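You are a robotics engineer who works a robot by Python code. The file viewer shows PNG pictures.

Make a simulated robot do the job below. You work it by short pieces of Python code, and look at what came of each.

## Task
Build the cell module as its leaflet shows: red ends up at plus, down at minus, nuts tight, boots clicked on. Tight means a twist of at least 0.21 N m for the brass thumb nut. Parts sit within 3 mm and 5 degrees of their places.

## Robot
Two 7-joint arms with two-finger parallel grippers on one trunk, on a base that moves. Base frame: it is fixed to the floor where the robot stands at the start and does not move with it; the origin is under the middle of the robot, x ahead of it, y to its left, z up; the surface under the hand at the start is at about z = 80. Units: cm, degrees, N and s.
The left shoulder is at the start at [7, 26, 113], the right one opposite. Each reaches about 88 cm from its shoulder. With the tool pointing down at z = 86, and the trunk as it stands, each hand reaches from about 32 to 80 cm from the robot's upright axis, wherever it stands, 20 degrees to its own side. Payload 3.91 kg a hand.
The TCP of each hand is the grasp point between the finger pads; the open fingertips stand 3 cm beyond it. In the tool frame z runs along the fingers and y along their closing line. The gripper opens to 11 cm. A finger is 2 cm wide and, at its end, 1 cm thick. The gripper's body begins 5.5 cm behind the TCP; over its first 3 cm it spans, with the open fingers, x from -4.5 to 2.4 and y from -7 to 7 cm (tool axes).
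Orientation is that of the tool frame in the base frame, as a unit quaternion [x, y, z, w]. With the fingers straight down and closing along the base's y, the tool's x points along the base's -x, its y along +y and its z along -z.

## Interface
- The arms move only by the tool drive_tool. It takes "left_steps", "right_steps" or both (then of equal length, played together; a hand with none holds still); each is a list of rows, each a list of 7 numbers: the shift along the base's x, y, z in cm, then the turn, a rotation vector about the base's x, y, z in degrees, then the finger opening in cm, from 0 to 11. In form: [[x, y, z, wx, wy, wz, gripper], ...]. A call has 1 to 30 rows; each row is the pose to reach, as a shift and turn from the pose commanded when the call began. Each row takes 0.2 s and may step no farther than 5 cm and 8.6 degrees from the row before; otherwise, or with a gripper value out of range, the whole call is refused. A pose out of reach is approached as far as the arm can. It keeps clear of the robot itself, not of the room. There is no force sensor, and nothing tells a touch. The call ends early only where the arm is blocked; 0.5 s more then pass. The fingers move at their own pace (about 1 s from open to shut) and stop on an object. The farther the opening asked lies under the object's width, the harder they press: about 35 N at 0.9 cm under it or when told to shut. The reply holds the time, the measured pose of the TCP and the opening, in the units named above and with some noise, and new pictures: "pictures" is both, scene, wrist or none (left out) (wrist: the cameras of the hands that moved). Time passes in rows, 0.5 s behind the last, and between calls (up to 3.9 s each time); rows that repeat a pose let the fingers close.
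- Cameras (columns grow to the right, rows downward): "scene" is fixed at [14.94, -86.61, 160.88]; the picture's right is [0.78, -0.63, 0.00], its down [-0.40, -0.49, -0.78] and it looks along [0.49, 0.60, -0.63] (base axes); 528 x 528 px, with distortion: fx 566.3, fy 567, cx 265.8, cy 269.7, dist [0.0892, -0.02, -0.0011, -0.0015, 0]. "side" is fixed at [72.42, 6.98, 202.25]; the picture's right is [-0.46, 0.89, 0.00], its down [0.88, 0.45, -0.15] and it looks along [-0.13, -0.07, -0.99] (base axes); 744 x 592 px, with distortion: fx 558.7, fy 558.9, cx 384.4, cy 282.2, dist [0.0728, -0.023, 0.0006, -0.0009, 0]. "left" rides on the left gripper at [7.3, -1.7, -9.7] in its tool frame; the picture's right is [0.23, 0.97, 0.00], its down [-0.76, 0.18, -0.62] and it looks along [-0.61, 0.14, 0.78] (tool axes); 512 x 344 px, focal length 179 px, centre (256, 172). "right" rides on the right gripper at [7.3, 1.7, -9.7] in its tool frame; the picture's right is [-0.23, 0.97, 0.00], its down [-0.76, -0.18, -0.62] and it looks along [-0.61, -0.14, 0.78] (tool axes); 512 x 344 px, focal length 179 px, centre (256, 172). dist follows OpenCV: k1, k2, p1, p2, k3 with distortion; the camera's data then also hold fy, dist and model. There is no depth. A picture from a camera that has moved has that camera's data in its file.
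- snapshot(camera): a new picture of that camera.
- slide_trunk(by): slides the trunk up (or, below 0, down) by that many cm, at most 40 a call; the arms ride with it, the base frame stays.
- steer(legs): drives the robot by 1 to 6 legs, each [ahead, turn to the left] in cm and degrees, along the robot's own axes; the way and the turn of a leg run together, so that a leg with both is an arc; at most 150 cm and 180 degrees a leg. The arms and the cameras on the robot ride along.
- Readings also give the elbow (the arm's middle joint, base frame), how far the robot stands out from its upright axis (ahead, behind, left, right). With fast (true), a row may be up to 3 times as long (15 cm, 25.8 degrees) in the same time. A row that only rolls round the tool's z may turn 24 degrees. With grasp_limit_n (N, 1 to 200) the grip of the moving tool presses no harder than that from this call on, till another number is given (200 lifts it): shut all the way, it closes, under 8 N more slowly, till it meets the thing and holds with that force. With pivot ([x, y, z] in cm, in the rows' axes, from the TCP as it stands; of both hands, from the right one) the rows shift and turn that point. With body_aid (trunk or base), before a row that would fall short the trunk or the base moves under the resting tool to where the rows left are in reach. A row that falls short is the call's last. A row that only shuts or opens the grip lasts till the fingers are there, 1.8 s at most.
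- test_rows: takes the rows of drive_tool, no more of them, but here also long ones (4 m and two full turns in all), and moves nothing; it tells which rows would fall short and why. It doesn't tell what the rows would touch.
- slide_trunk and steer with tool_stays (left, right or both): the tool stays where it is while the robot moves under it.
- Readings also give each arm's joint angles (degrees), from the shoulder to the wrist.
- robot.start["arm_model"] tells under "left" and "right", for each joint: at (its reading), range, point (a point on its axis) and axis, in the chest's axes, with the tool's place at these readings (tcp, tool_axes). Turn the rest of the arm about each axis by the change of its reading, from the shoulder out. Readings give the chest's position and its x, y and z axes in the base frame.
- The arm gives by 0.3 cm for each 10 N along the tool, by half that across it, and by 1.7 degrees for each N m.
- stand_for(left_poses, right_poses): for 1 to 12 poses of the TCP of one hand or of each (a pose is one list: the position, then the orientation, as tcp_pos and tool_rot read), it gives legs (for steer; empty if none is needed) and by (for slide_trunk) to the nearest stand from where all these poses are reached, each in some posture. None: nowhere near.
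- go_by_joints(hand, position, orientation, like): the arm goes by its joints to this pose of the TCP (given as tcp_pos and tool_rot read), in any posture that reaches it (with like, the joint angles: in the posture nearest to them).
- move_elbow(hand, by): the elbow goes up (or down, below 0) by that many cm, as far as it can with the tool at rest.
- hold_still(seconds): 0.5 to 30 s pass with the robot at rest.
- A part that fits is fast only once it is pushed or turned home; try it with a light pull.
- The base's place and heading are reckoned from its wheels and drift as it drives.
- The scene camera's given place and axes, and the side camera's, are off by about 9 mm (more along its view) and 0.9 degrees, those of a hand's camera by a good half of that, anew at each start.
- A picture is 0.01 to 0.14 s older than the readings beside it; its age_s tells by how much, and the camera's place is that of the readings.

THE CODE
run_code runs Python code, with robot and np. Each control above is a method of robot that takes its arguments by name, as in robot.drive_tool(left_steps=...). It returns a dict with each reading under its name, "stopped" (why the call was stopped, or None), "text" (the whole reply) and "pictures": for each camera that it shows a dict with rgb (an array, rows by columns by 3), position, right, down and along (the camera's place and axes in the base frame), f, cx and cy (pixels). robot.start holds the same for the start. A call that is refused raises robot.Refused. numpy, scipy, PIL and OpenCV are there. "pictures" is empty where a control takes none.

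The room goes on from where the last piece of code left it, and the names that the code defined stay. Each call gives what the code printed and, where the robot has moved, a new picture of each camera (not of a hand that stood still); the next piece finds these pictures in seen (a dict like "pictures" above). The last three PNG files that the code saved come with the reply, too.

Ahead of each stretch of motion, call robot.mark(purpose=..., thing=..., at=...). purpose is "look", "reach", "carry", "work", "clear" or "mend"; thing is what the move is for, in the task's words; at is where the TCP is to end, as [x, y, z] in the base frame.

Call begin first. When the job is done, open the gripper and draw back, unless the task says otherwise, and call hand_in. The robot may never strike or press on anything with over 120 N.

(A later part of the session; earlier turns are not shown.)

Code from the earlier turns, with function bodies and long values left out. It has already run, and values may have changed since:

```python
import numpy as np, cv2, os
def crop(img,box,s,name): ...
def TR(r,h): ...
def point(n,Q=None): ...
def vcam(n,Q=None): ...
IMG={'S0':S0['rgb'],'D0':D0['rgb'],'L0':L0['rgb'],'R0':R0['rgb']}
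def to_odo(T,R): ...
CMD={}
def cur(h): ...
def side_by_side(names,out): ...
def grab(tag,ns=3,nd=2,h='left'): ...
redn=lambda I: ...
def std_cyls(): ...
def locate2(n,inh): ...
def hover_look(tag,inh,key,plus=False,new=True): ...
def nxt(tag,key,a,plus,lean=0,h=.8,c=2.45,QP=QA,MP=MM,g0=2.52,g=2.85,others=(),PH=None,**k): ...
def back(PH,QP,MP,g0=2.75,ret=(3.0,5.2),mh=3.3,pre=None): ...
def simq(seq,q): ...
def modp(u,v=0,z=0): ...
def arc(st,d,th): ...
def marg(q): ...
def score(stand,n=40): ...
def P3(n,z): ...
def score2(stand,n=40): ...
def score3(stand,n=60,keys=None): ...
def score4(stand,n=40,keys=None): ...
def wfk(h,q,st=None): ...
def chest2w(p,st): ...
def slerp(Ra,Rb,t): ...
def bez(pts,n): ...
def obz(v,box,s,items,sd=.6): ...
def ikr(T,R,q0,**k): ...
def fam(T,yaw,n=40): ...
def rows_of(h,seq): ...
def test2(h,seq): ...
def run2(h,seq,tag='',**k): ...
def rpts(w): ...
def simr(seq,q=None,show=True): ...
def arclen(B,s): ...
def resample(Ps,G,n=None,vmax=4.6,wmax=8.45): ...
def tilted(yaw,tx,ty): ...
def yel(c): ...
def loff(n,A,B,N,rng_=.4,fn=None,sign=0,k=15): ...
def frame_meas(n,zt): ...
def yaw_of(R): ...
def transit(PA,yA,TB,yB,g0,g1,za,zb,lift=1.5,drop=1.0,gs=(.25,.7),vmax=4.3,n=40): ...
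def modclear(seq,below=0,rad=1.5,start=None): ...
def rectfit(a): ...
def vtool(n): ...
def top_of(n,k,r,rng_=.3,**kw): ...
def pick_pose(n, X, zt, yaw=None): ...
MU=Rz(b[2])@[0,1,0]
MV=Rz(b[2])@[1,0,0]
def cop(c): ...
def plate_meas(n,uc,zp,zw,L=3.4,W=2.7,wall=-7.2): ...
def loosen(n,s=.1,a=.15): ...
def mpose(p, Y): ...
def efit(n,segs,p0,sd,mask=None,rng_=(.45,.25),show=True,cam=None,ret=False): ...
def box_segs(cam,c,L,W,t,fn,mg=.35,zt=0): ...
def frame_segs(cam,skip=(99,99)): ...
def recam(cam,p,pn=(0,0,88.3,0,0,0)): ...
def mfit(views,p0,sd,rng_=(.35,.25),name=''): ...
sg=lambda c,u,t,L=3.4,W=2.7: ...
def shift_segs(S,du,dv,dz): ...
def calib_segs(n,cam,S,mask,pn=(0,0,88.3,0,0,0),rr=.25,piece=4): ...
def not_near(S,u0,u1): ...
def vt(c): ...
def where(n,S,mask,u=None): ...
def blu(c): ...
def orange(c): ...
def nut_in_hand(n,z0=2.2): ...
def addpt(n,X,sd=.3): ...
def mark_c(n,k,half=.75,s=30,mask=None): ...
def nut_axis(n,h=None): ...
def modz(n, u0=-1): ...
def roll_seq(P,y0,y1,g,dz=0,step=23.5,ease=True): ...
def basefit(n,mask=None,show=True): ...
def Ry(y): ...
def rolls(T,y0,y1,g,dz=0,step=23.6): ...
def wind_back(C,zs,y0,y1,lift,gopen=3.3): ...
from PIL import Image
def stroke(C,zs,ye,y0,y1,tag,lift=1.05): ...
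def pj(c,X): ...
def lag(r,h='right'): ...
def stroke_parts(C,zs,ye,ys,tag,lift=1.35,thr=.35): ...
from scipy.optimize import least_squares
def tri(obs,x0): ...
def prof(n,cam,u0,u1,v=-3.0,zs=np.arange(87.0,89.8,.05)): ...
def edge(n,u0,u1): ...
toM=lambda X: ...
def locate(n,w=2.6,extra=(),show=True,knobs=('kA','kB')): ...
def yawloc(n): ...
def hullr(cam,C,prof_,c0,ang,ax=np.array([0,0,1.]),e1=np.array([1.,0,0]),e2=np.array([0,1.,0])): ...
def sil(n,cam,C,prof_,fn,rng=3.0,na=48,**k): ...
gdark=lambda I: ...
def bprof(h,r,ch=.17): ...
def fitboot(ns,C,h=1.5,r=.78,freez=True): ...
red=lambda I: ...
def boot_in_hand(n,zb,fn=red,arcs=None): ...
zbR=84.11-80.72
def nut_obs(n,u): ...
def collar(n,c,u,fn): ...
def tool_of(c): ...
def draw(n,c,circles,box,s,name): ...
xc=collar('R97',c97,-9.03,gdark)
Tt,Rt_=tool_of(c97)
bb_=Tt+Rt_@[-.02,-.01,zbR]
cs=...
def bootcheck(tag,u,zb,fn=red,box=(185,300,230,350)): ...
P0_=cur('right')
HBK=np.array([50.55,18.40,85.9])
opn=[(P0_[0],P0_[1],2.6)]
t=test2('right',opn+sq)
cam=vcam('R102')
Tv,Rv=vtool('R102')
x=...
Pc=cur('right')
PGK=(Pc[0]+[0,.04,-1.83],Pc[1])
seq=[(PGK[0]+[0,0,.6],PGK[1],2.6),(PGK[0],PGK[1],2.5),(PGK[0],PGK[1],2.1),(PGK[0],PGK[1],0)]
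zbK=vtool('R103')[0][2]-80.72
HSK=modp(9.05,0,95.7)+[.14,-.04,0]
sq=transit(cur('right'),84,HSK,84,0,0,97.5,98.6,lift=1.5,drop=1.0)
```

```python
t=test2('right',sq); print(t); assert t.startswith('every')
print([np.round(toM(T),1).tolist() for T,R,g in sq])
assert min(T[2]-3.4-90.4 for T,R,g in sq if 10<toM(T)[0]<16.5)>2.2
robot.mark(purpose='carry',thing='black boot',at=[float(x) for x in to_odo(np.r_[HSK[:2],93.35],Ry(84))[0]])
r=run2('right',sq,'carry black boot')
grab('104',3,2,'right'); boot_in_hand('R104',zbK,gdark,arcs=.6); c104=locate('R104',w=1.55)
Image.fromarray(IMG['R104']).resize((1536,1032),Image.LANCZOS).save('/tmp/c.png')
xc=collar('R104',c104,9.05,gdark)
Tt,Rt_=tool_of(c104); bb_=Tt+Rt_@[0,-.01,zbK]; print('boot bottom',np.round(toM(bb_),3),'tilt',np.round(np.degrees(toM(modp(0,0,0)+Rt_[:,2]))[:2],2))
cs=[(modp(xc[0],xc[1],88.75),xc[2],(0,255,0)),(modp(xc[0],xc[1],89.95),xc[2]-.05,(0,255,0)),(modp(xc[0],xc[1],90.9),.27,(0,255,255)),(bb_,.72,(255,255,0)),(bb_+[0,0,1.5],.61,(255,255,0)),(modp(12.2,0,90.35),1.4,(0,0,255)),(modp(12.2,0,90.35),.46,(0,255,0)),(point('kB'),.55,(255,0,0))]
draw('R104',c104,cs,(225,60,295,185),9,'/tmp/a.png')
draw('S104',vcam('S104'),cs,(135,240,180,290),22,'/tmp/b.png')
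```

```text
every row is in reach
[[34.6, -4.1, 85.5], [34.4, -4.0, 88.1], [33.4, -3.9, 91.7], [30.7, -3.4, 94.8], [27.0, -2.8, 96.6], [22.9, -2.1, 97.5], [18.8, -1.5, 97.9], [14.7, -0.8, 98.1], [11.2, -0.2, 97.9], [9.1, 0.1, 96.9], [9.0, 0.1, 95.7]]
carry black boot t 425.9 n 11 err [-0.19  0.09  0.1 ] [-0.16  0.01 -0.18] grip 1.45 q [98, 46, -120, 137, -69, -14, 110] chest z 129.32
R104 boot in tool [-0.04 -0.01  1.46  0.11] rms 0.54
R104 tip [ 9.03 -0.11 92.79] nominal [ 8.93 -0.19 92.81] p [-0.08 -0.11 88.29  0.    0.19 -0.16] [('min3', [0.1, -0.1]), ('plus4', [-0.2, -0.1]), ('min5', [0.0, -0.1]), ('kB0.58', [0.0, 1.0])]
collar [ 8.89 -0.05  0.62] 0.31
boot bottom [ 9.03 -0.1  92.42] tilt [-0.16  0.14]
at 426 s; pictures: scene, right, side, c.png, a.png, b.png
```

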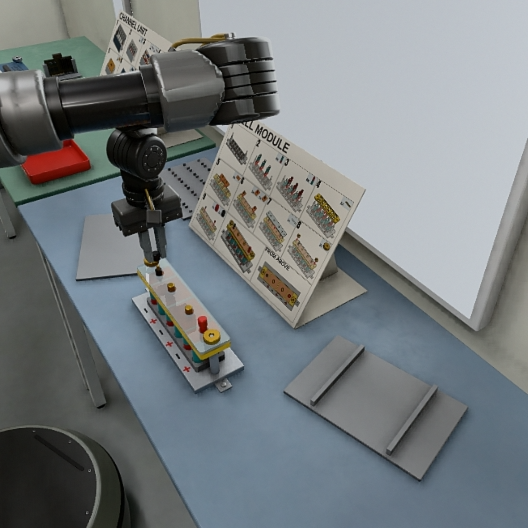

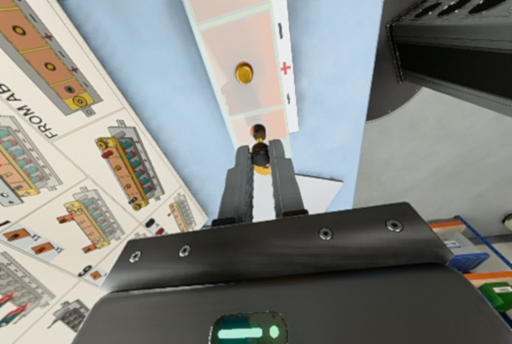

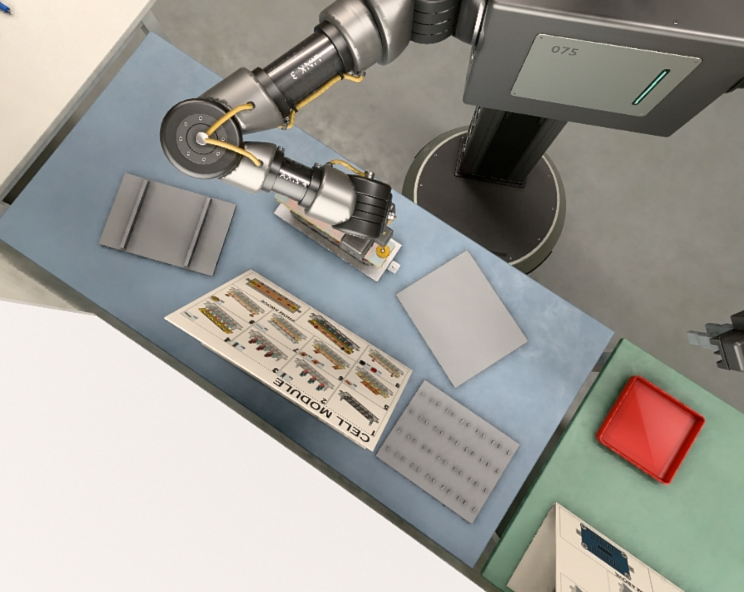

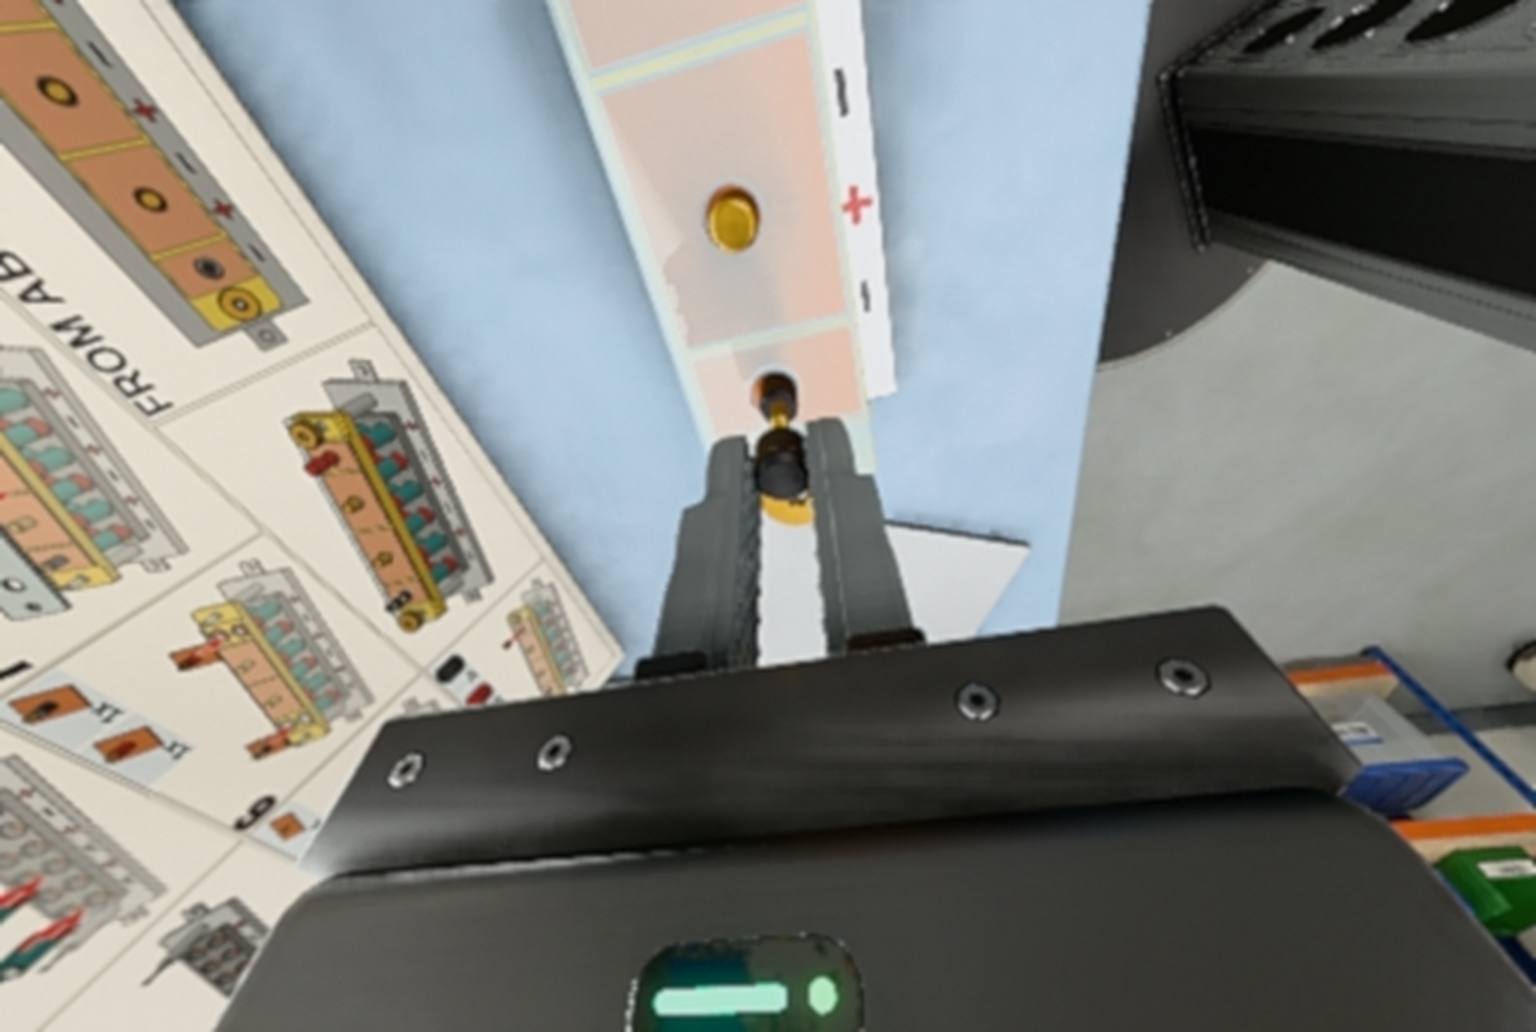

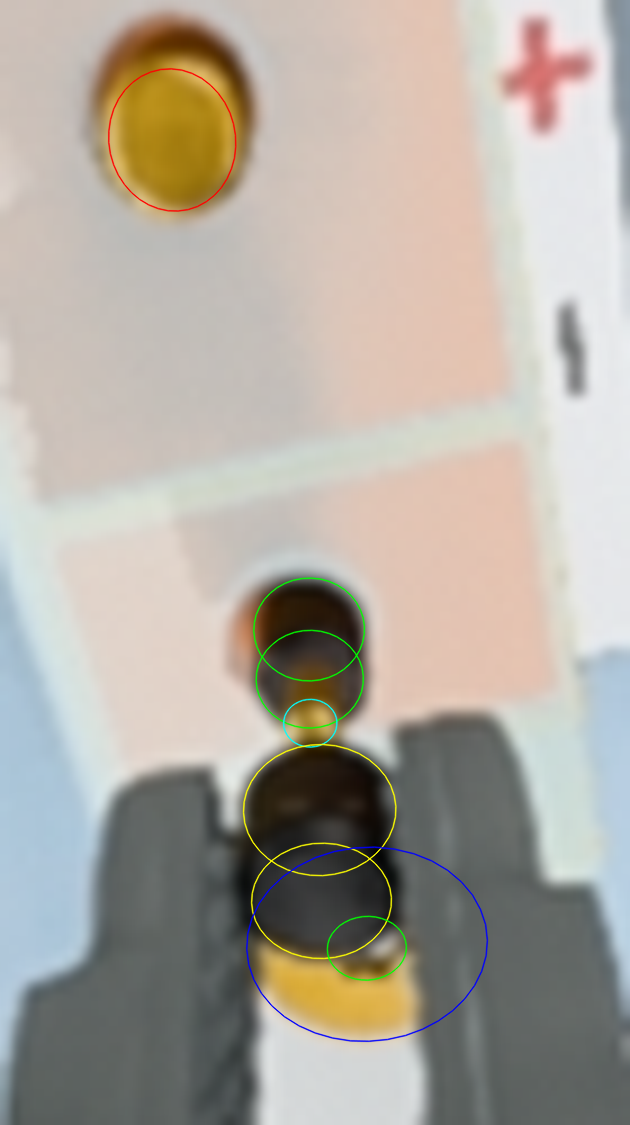

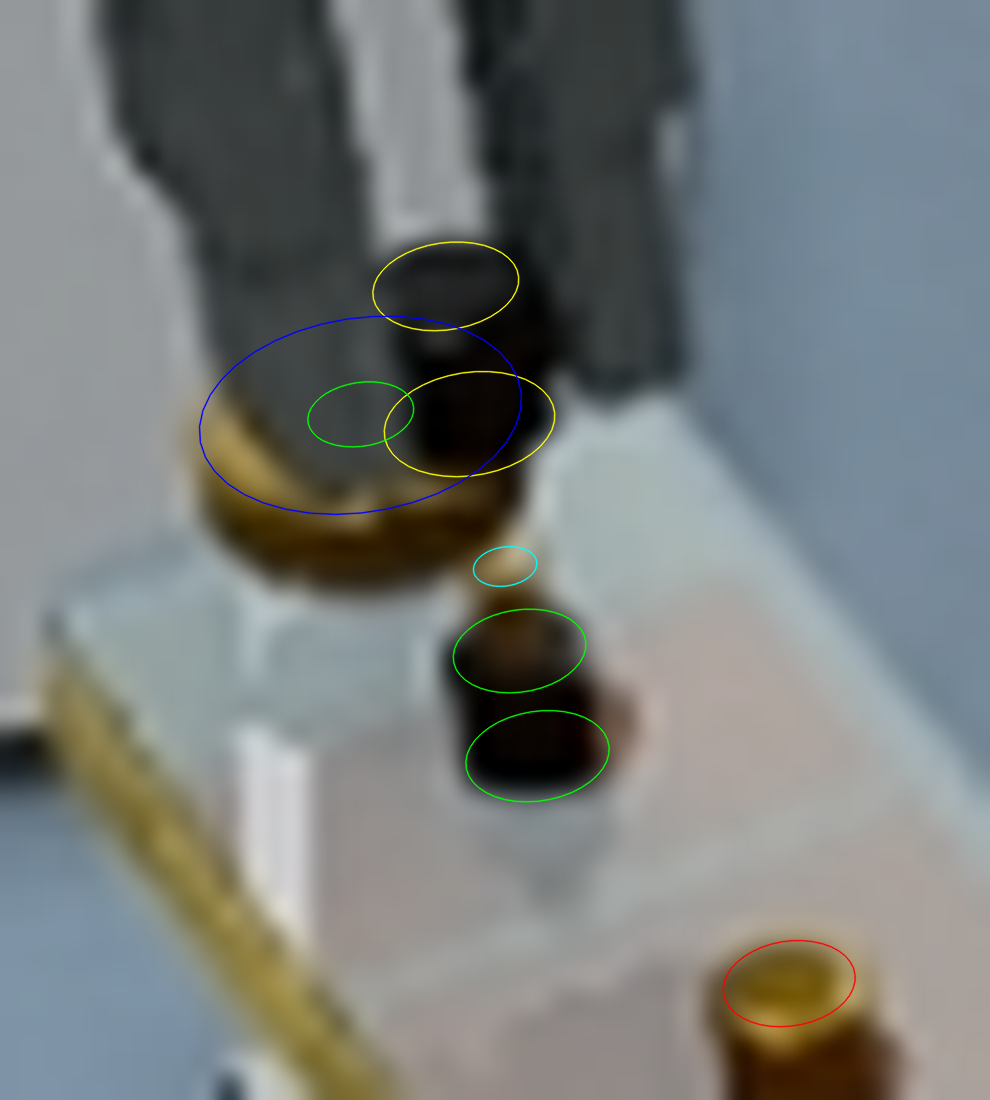

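```python
HK2=HSK-MU*.10+MV*.04; SK0=HK2+[0,0,-1.93]
seq=[(HK2+[0,0,-.7],Ry(84),0),(HK2+[0,0,-1.3],Ry(84),0),(HK2+[0,0,-1.68],Ry(84),0),(SK0,Ry(84),0)]
r=run2('right',seq,'black boot on stud')
def bootcheckK(tag):
    grab(tag,3,0,'right'); n='R'+tag; boot_in_hand(n,zbK,gdark,arcs=.6)
    c=locate(n,w=1.55); Tt,Rt_=tool_of(c); bb_=Tt+Rt_@[0,-.01,zbK]; print('boot bottom (if not slipped)',np.round(toM(bb_),3)); box=(135,240,180,290)
    crop(IMG[n],(230,95,290,180),11,'/tmp/1.png'); crop(IMG['S'+tag],box,935/(box[3]-box[1]),'/tmp/2.png'); side_by_side(['/tmp/1.png','/tmp/2.png'],'/tmp/%s.png'%tag); return c
c=bootcheckK('105')
```

```text
black boot on stud t 427.1 n 4 err [-0.24  0.02  0.15] [-0.08  0.09 -0.18] grip 1.45 q [94, 46, -121, 134, -68, -17, 107] chest z 129.32
R105 boot in tool [-0.07 -0.02  1.47 -0.01] rms 0.48
R105 tip [ 9.05  0.01 90.82] nominal [ 8.94 -0.01 90.89] p [-0.1  -0.04 88.32  0.01  0.33 -0.17] [('min3', [0.1, -0.1]), ('plus4', [-0.3, -0.0]), ('min5', [0.0, -0.3]), ('kB0.58', [0.1, 0.5])]
boot bottom (if not slipped) [ 9.05  0.02 90.45]
at 427 s; pictures: scene, right, side, 105.png
```

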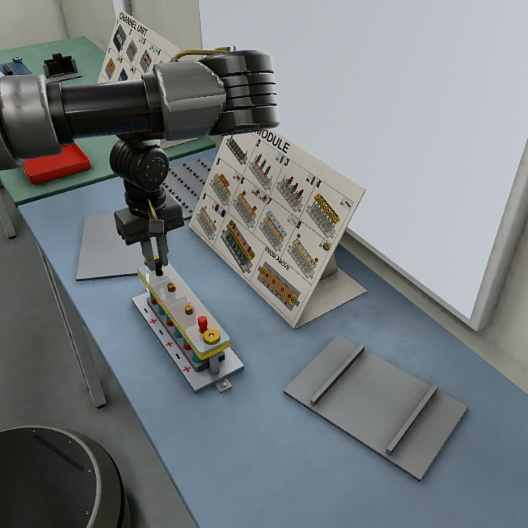

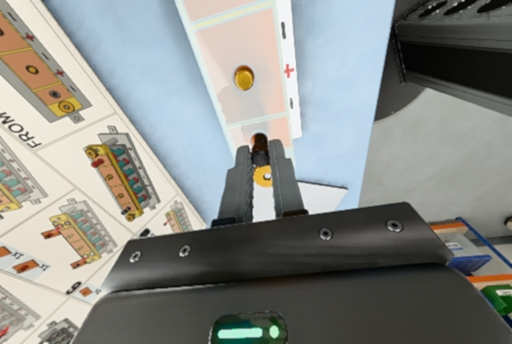

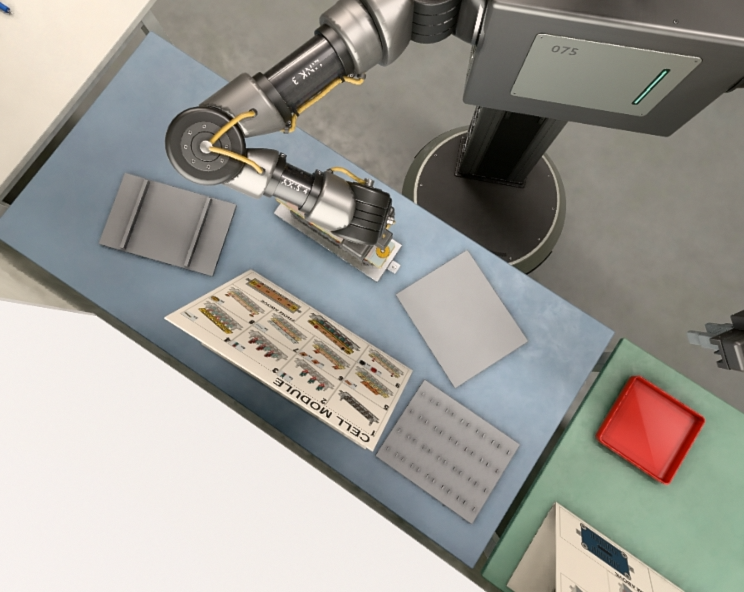

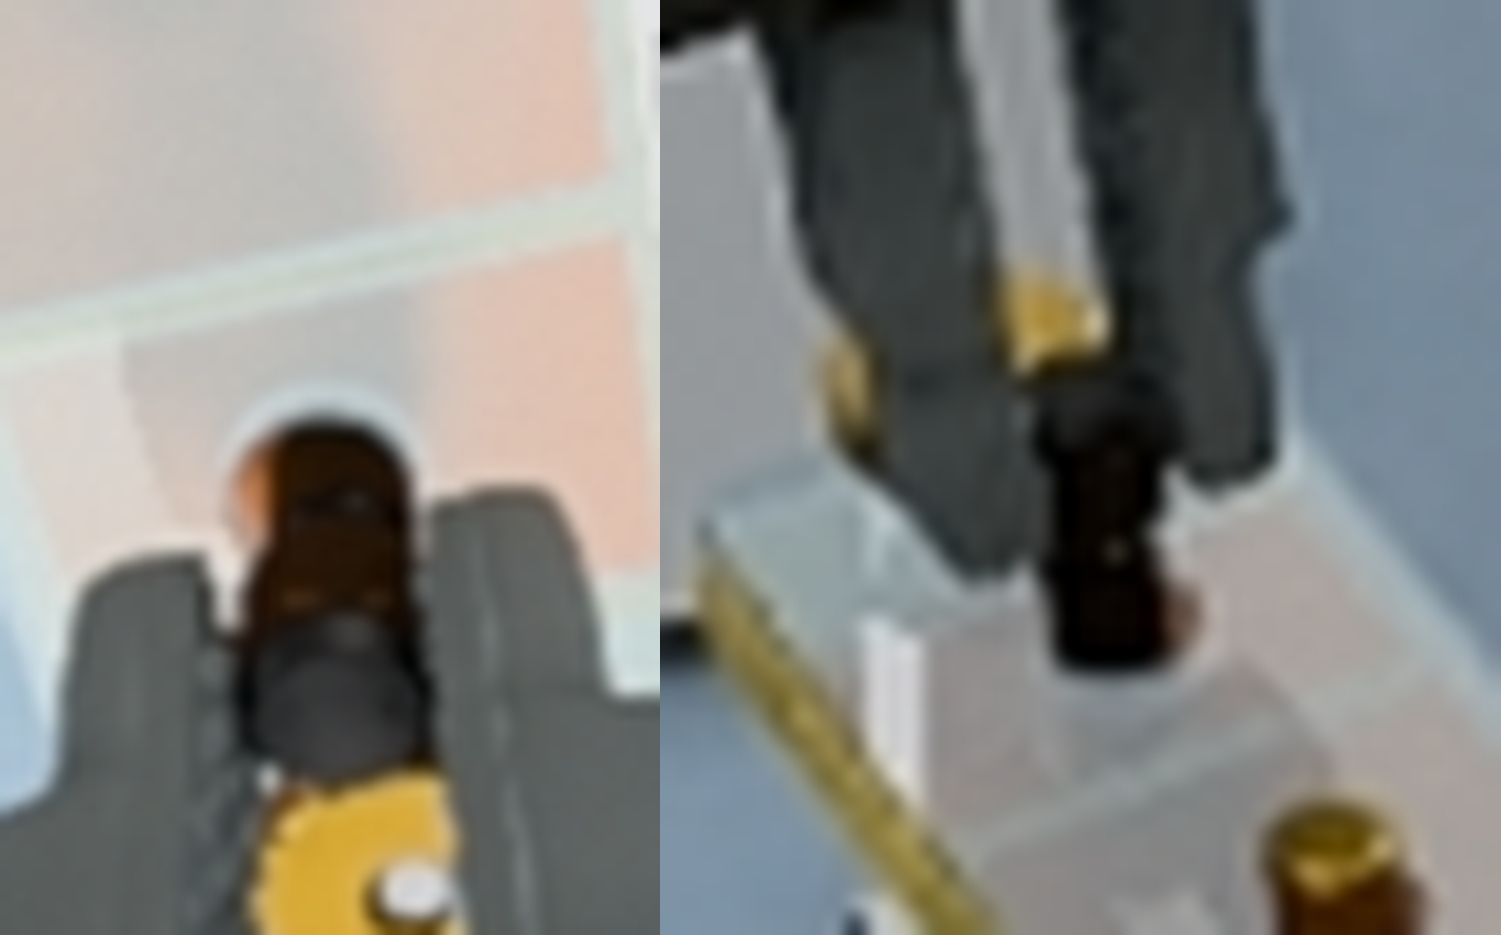

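```python
robot.mark(purpose='work',thing='black boot',at=[float(x) for x in to_odo(SK0+[0,0,-.5],Ry(84))[0]])
seq=[(SK0+[0,0,-d],Ry(84),0) for d in (.3,.6,.85,1.1)]
r=run2('right',seq,'press black boot')
c=bootcheckK('106')
```

```text
press black boot t 428.2 n 4 err [-0.17  0.11  0.8 ] [-0.16  0.01 -0.18] grip 1.45 q [93, 46, -121, 133, -67, -17, 106] chest z 129.24
R106 boot in tool [-0.05 -0.01  1.49 -0.03] rms 0.67
R106 tip [ 9.04 -0.04 90.44] nominal [ 9.02 -0.09 90.42] p [-0.02 -0.08 88.26  0.04  0.15 -0.17] [('min3', [0.0, -0.1]), ('plus4', [-0.4, -0.6]), ('min5', [0.0, 0.2]), ('kB0.59', [0.1, 0.4])]
boot bottom (if not slipped) [ 9.04 -0.03 90.07]
at 428 s; pictures: scene, right, side, 106.png
```

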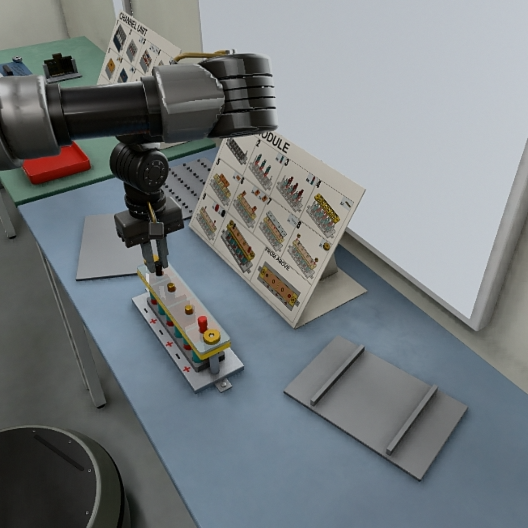

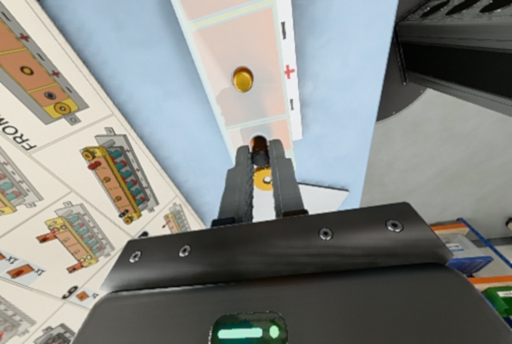

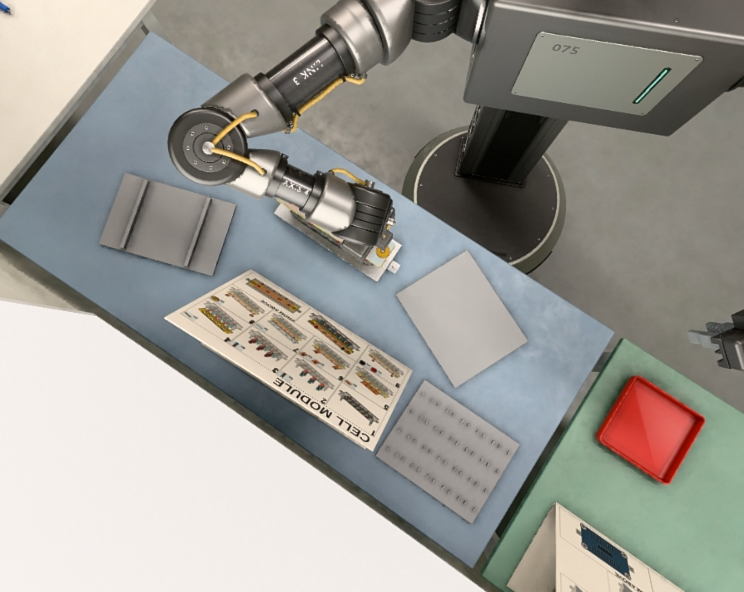

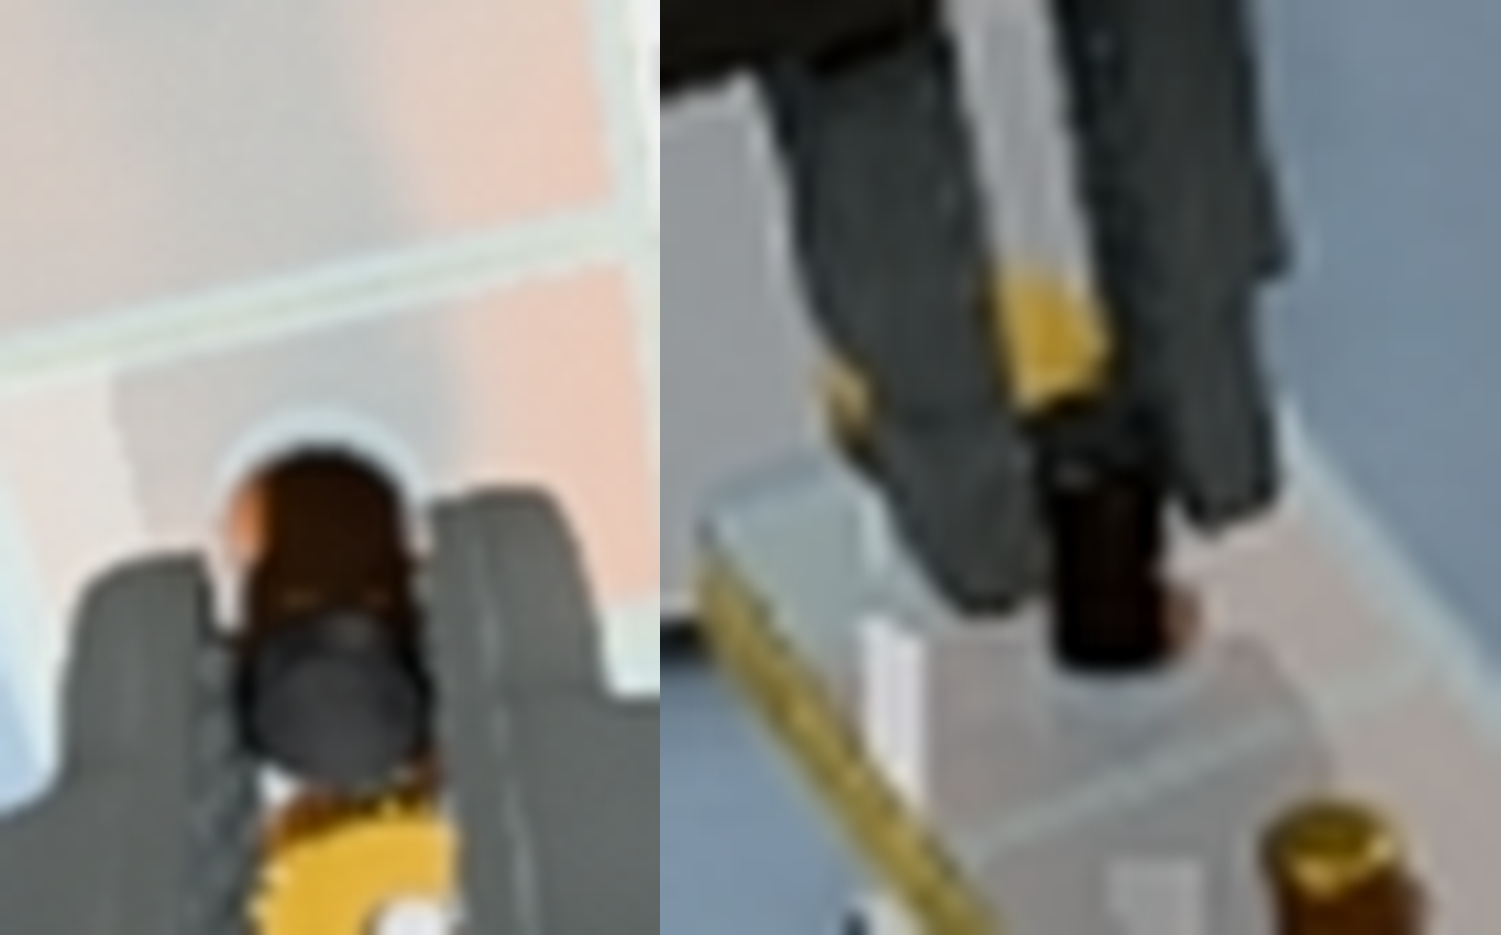

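```python
SKn=SK0+[0,0,-.40]
r=run2('right',[(SK0+[0,0,-.72],Ry(84),0),(SKn,Ry(84),0)],'ease')
c=bootcheckK('107')
r=run2('right',[(SKn+[0,0,d],Ry(84),0) for d in (.02,.15,.35,.55)],'light pull',grasp_limit_n=2.2)
c=bootcheckK('108')
```

```text
ease t 428.9 n 2 err [-0.15  0.1   0.1 ] [ 0.17  0.15 -0.18] grip 1.45 q [93, 46, -120, 134, -67, -17, 106] chest z 129.2
R107 boot in tool [-0.04 -0.01  1.48 -0.01] rms 0.62
R107 tip [ 9.06 -0.04 90.33] nominal [ 9.06 -0.03 90.31] p [ 0.02 -0.01 88.24  0.02  0.26 -0.13] [('min3', [0.1, -0.3]), ('plus4', [-0.5, -0.1]), ('min5', [0.0, 0.1]), ('kB0.58', [0.1, 0.5])]
boot bottom (if not slipped) [ 9.05 -0.03 89.95]
light pull t 430.1 n 4 err [-0.11 -0.01  0.03] [-0.24  0.09 -0.18] grip 1.53 q [94, 46, -120, 134, -68, -16, 107] chest z 129.25
R108 boot in tool [-0.04  0.05  1.51 -0.03] rms 0.78
R108 tip [ 8.96  0.02 90.93] nominal [ 9.02  0.16 91.04] p [ 0.07  0.11 88.37  0.02  0.3  -0.19] [('min3', [0.1, -0.0]), ('plus4', [-0.4, -0.1]), ('min5', [0.0, -0.4]), ('kB0.59', [0.1, 0.3])]
boot bottom (if not slipped) [ 8.95  0.03 90.56]
at 430 s; pictures: scene, right, side, 107.png, 108.png
```

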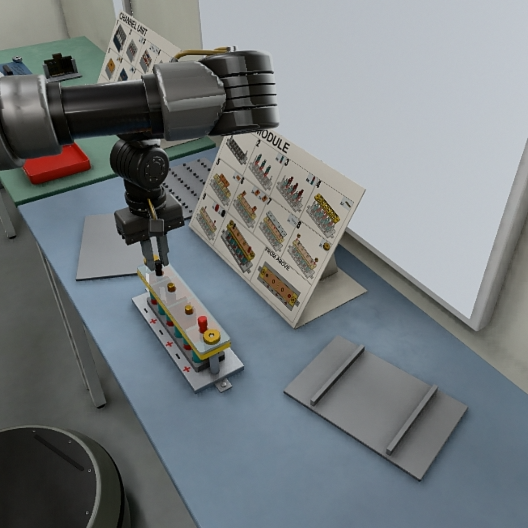

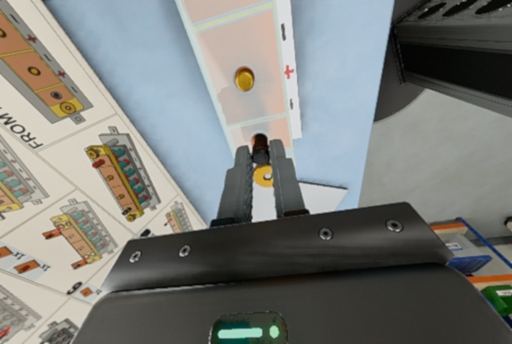

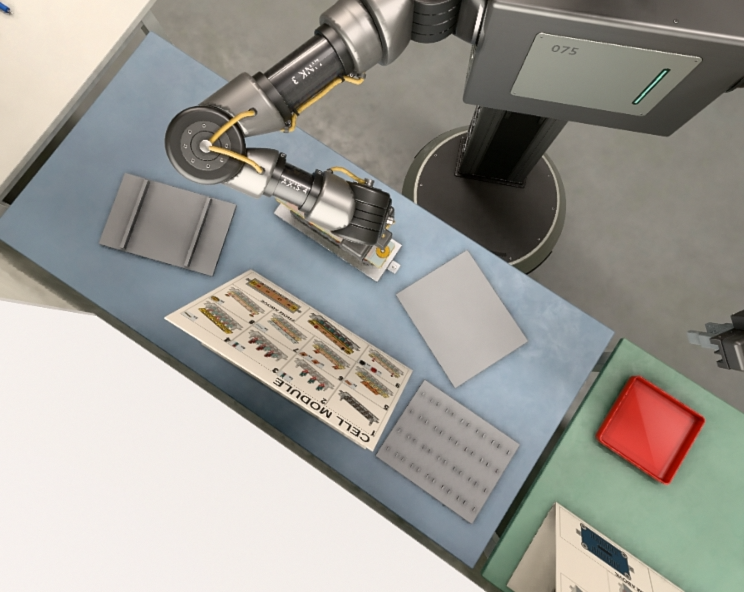

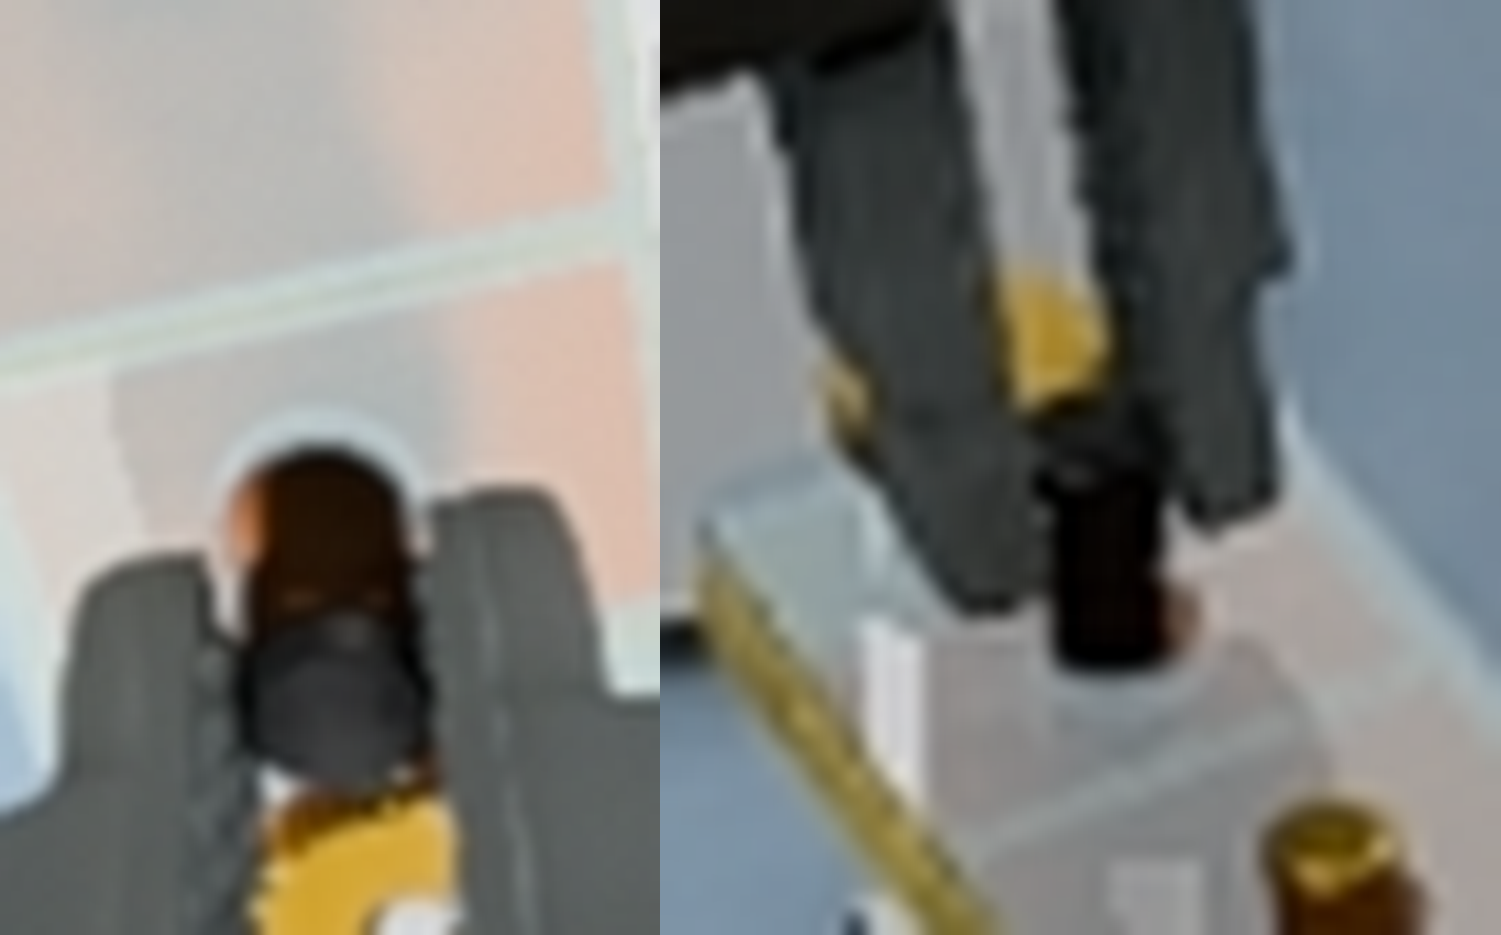

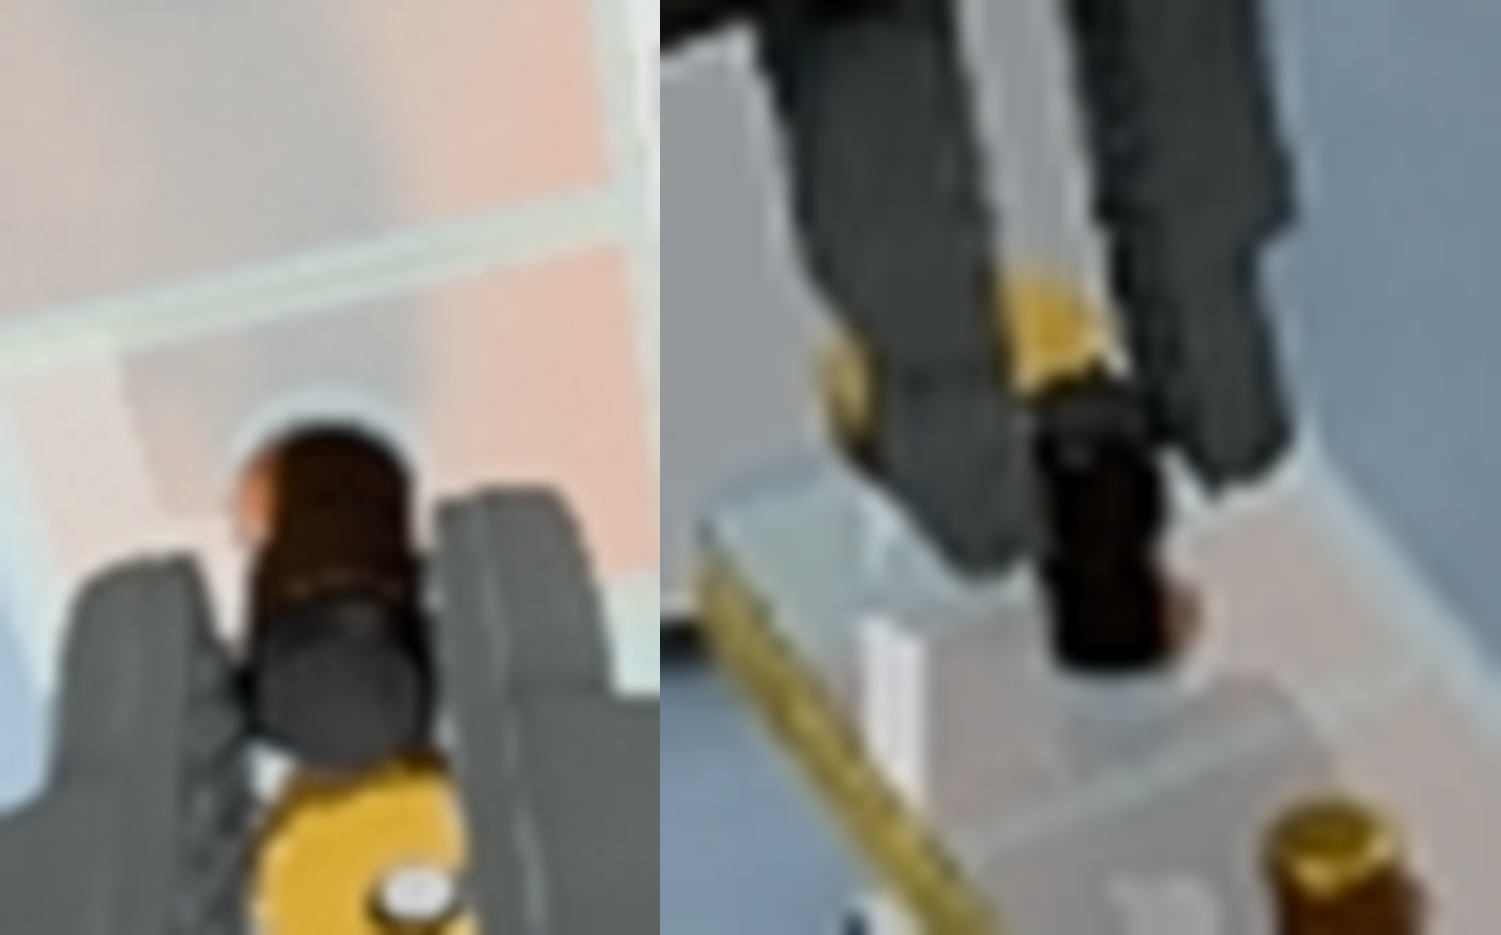

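```python
Pk=cur('right')[0].copy()
robot.mark(purpose='mend',thing='black boot (lift clear and press home again)',at=[float(x) for x in to_odo(SKn+[0,0,.2],Ry(84))[0]])
seq=[(Pk,Ry(84),0),(Pk+[0,0,.1],Ry(84),0),(Pk+[0,0,.6],Ry(84),0),(Pk+[0,0,1.2],Ry(84),0)]
r=run2('right',seq,'lift clear',grasp_limit_n=34)
c=bootcheckK('109')
for n in ['R103','R104','R109']: crop(IMG[n],(240,115,282,175),14,'/tmp/%s.png'%n)
side_by_side(['/tmp/%s.png'%n for n in ['R103','R104','R109']],'/tmp/a.png')
```

```text
lift clear t 431.3 n 4 err [-0.24  0.09  0.1 ] [-0.16  0.01 -0.18] grip 1.45 q [96, 47, -120, 136, -69, -15, 108] chest z 129.23
R109 boot in tool [0.06 0.03 1.42 0.32] rms 0.31
R109 tip [ 8.98  0.04 92.1 ] nominal [ 8.9   0.04 92.13] p [-0.06 -0.01 88.29  0.    0.28 -0.14] [('min3', [0.1, -0.3]), ('plus4', [-0.3, 0.2]), ('min5', [0.0, -0.5]), ('kB0.58', [0.1, 0.7])]
boot bottom (if not slipped) [ 8.98  0.04 91.73]
at 431 s; pictures: scene, right, side, 109.png, a.png
```

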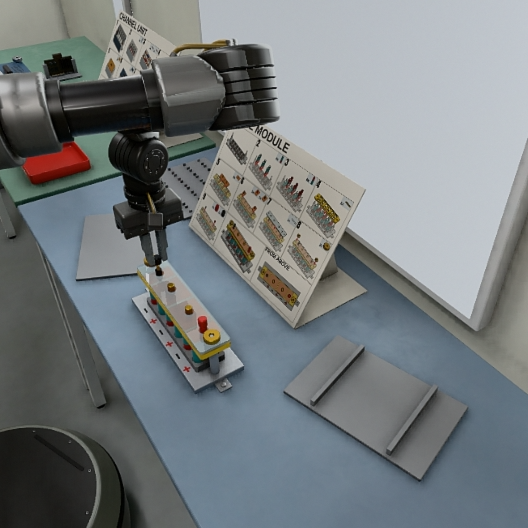

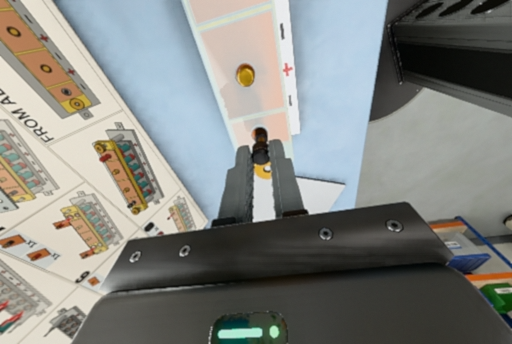

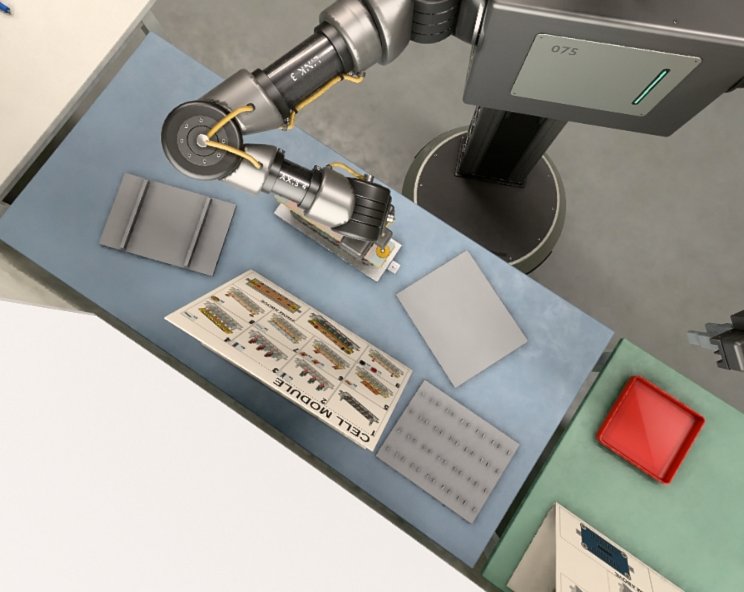

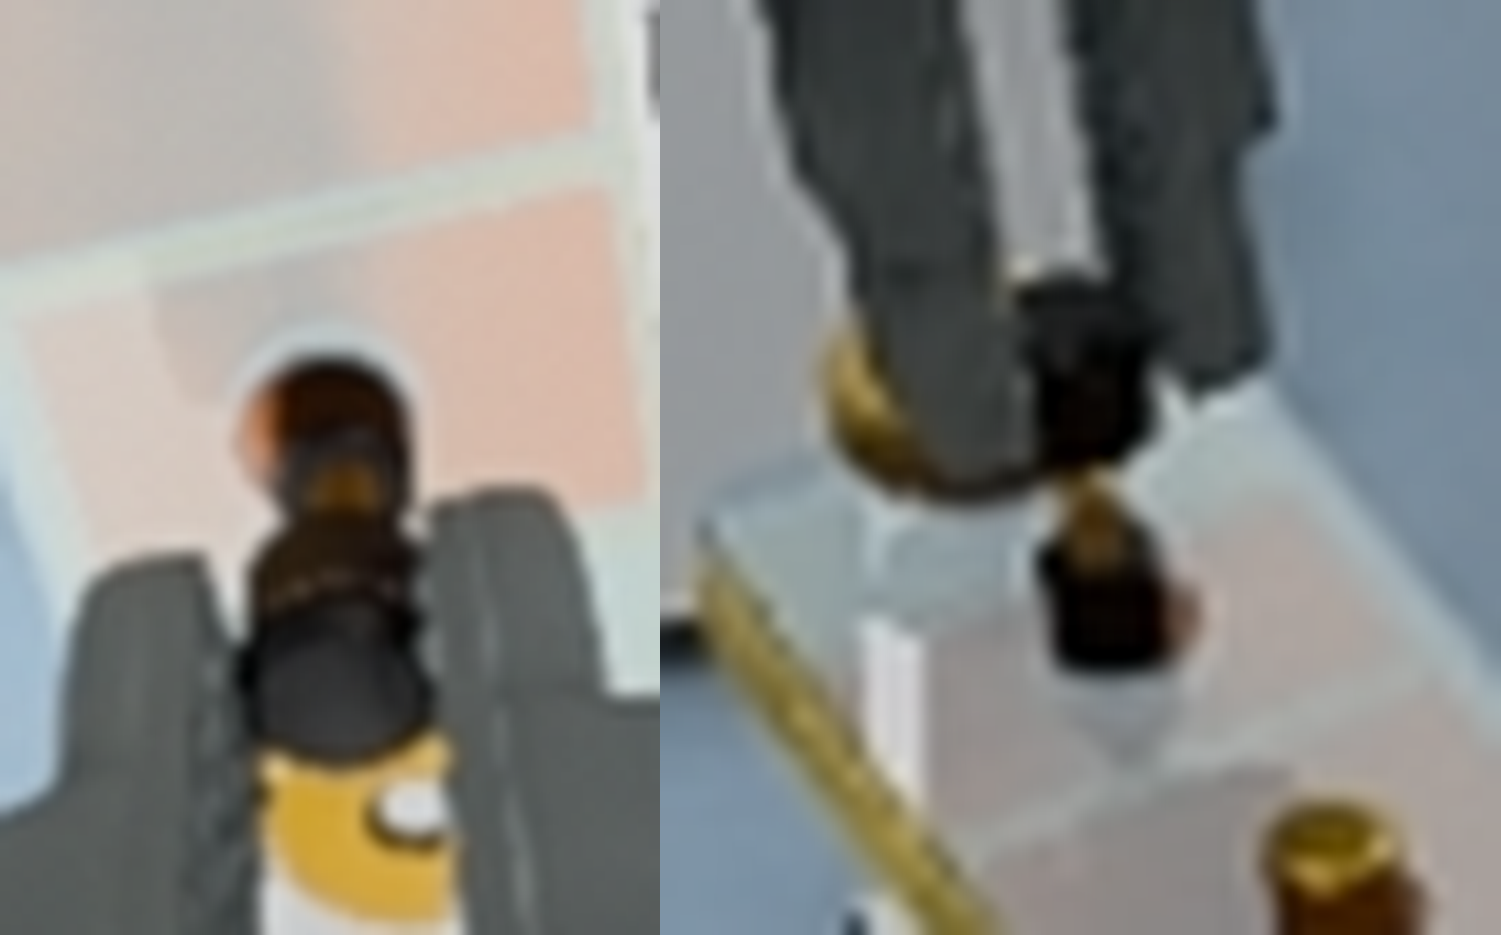

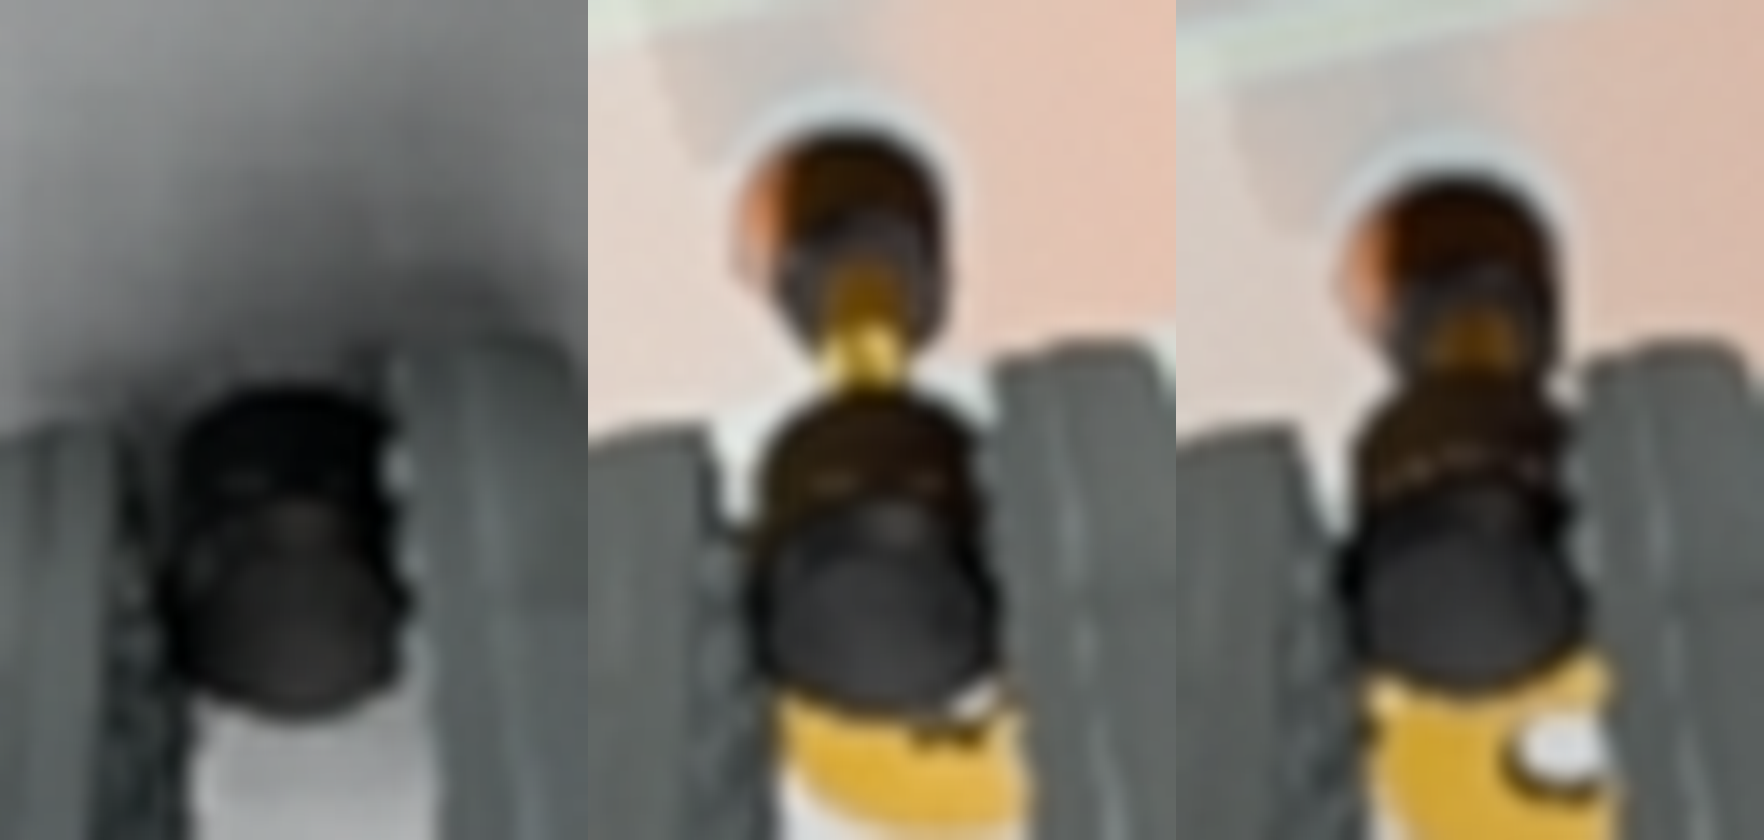

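```python
SKs=SKn+[0,0,.2]
robot.mark(purpose='work',thing='black boot',at=[float(x) for x in to_odo(SKs,Ry(84))[0]])
r=run2('right',[(SKs+[0,0,d],Ry(84),0) for d in (1.05,.7,.42)],'onto stud')
ez=(TR(r,'right')[0]-CMD['right'][0])[2]; assert ez<.32,ez
r=run2('right',[(SKs+[0,0,d],Ry(84),0) for d in (.1,-.25,-.55,-.85,-1.05)],'press again')
c=bootcheckK('110')
```

```text
onto stud t 432.2 n 3 err [-0.17  0.11  0.14] [-0.15  0.17 -0.18] grip 1.45 q [94, 46, -120, 134, -68, -16, 107] chest z 129.23
press again t 433.6 n 5 err [-0.23  0.    1.06] [-0.25 -0.07 -0.02] grip 1.51 q [94, 46, -121, 133, -67, -17, 106] chest z 129.29
R110 boot in tool [-0.07  0.04  1.53 -0.03] rms 0.88
R110 tip [ 9.   -0.04 90.66] nominal [ 8.84 -0.04 90.64] p [-0.15 -0.03 88.26  0.03  0.13 -0.2 ] [('min3', [0.0, -0.1]), ('plus4', [-0.4, -0.5]), ('min5', [0.1, 0.1]), ('kB0.58', [0.1, 0.4])]
boot bottom (if not slipped) [ 8.99 -0.03 90.28]
at 434 s; pictures: scene, right, side, 110.png
```

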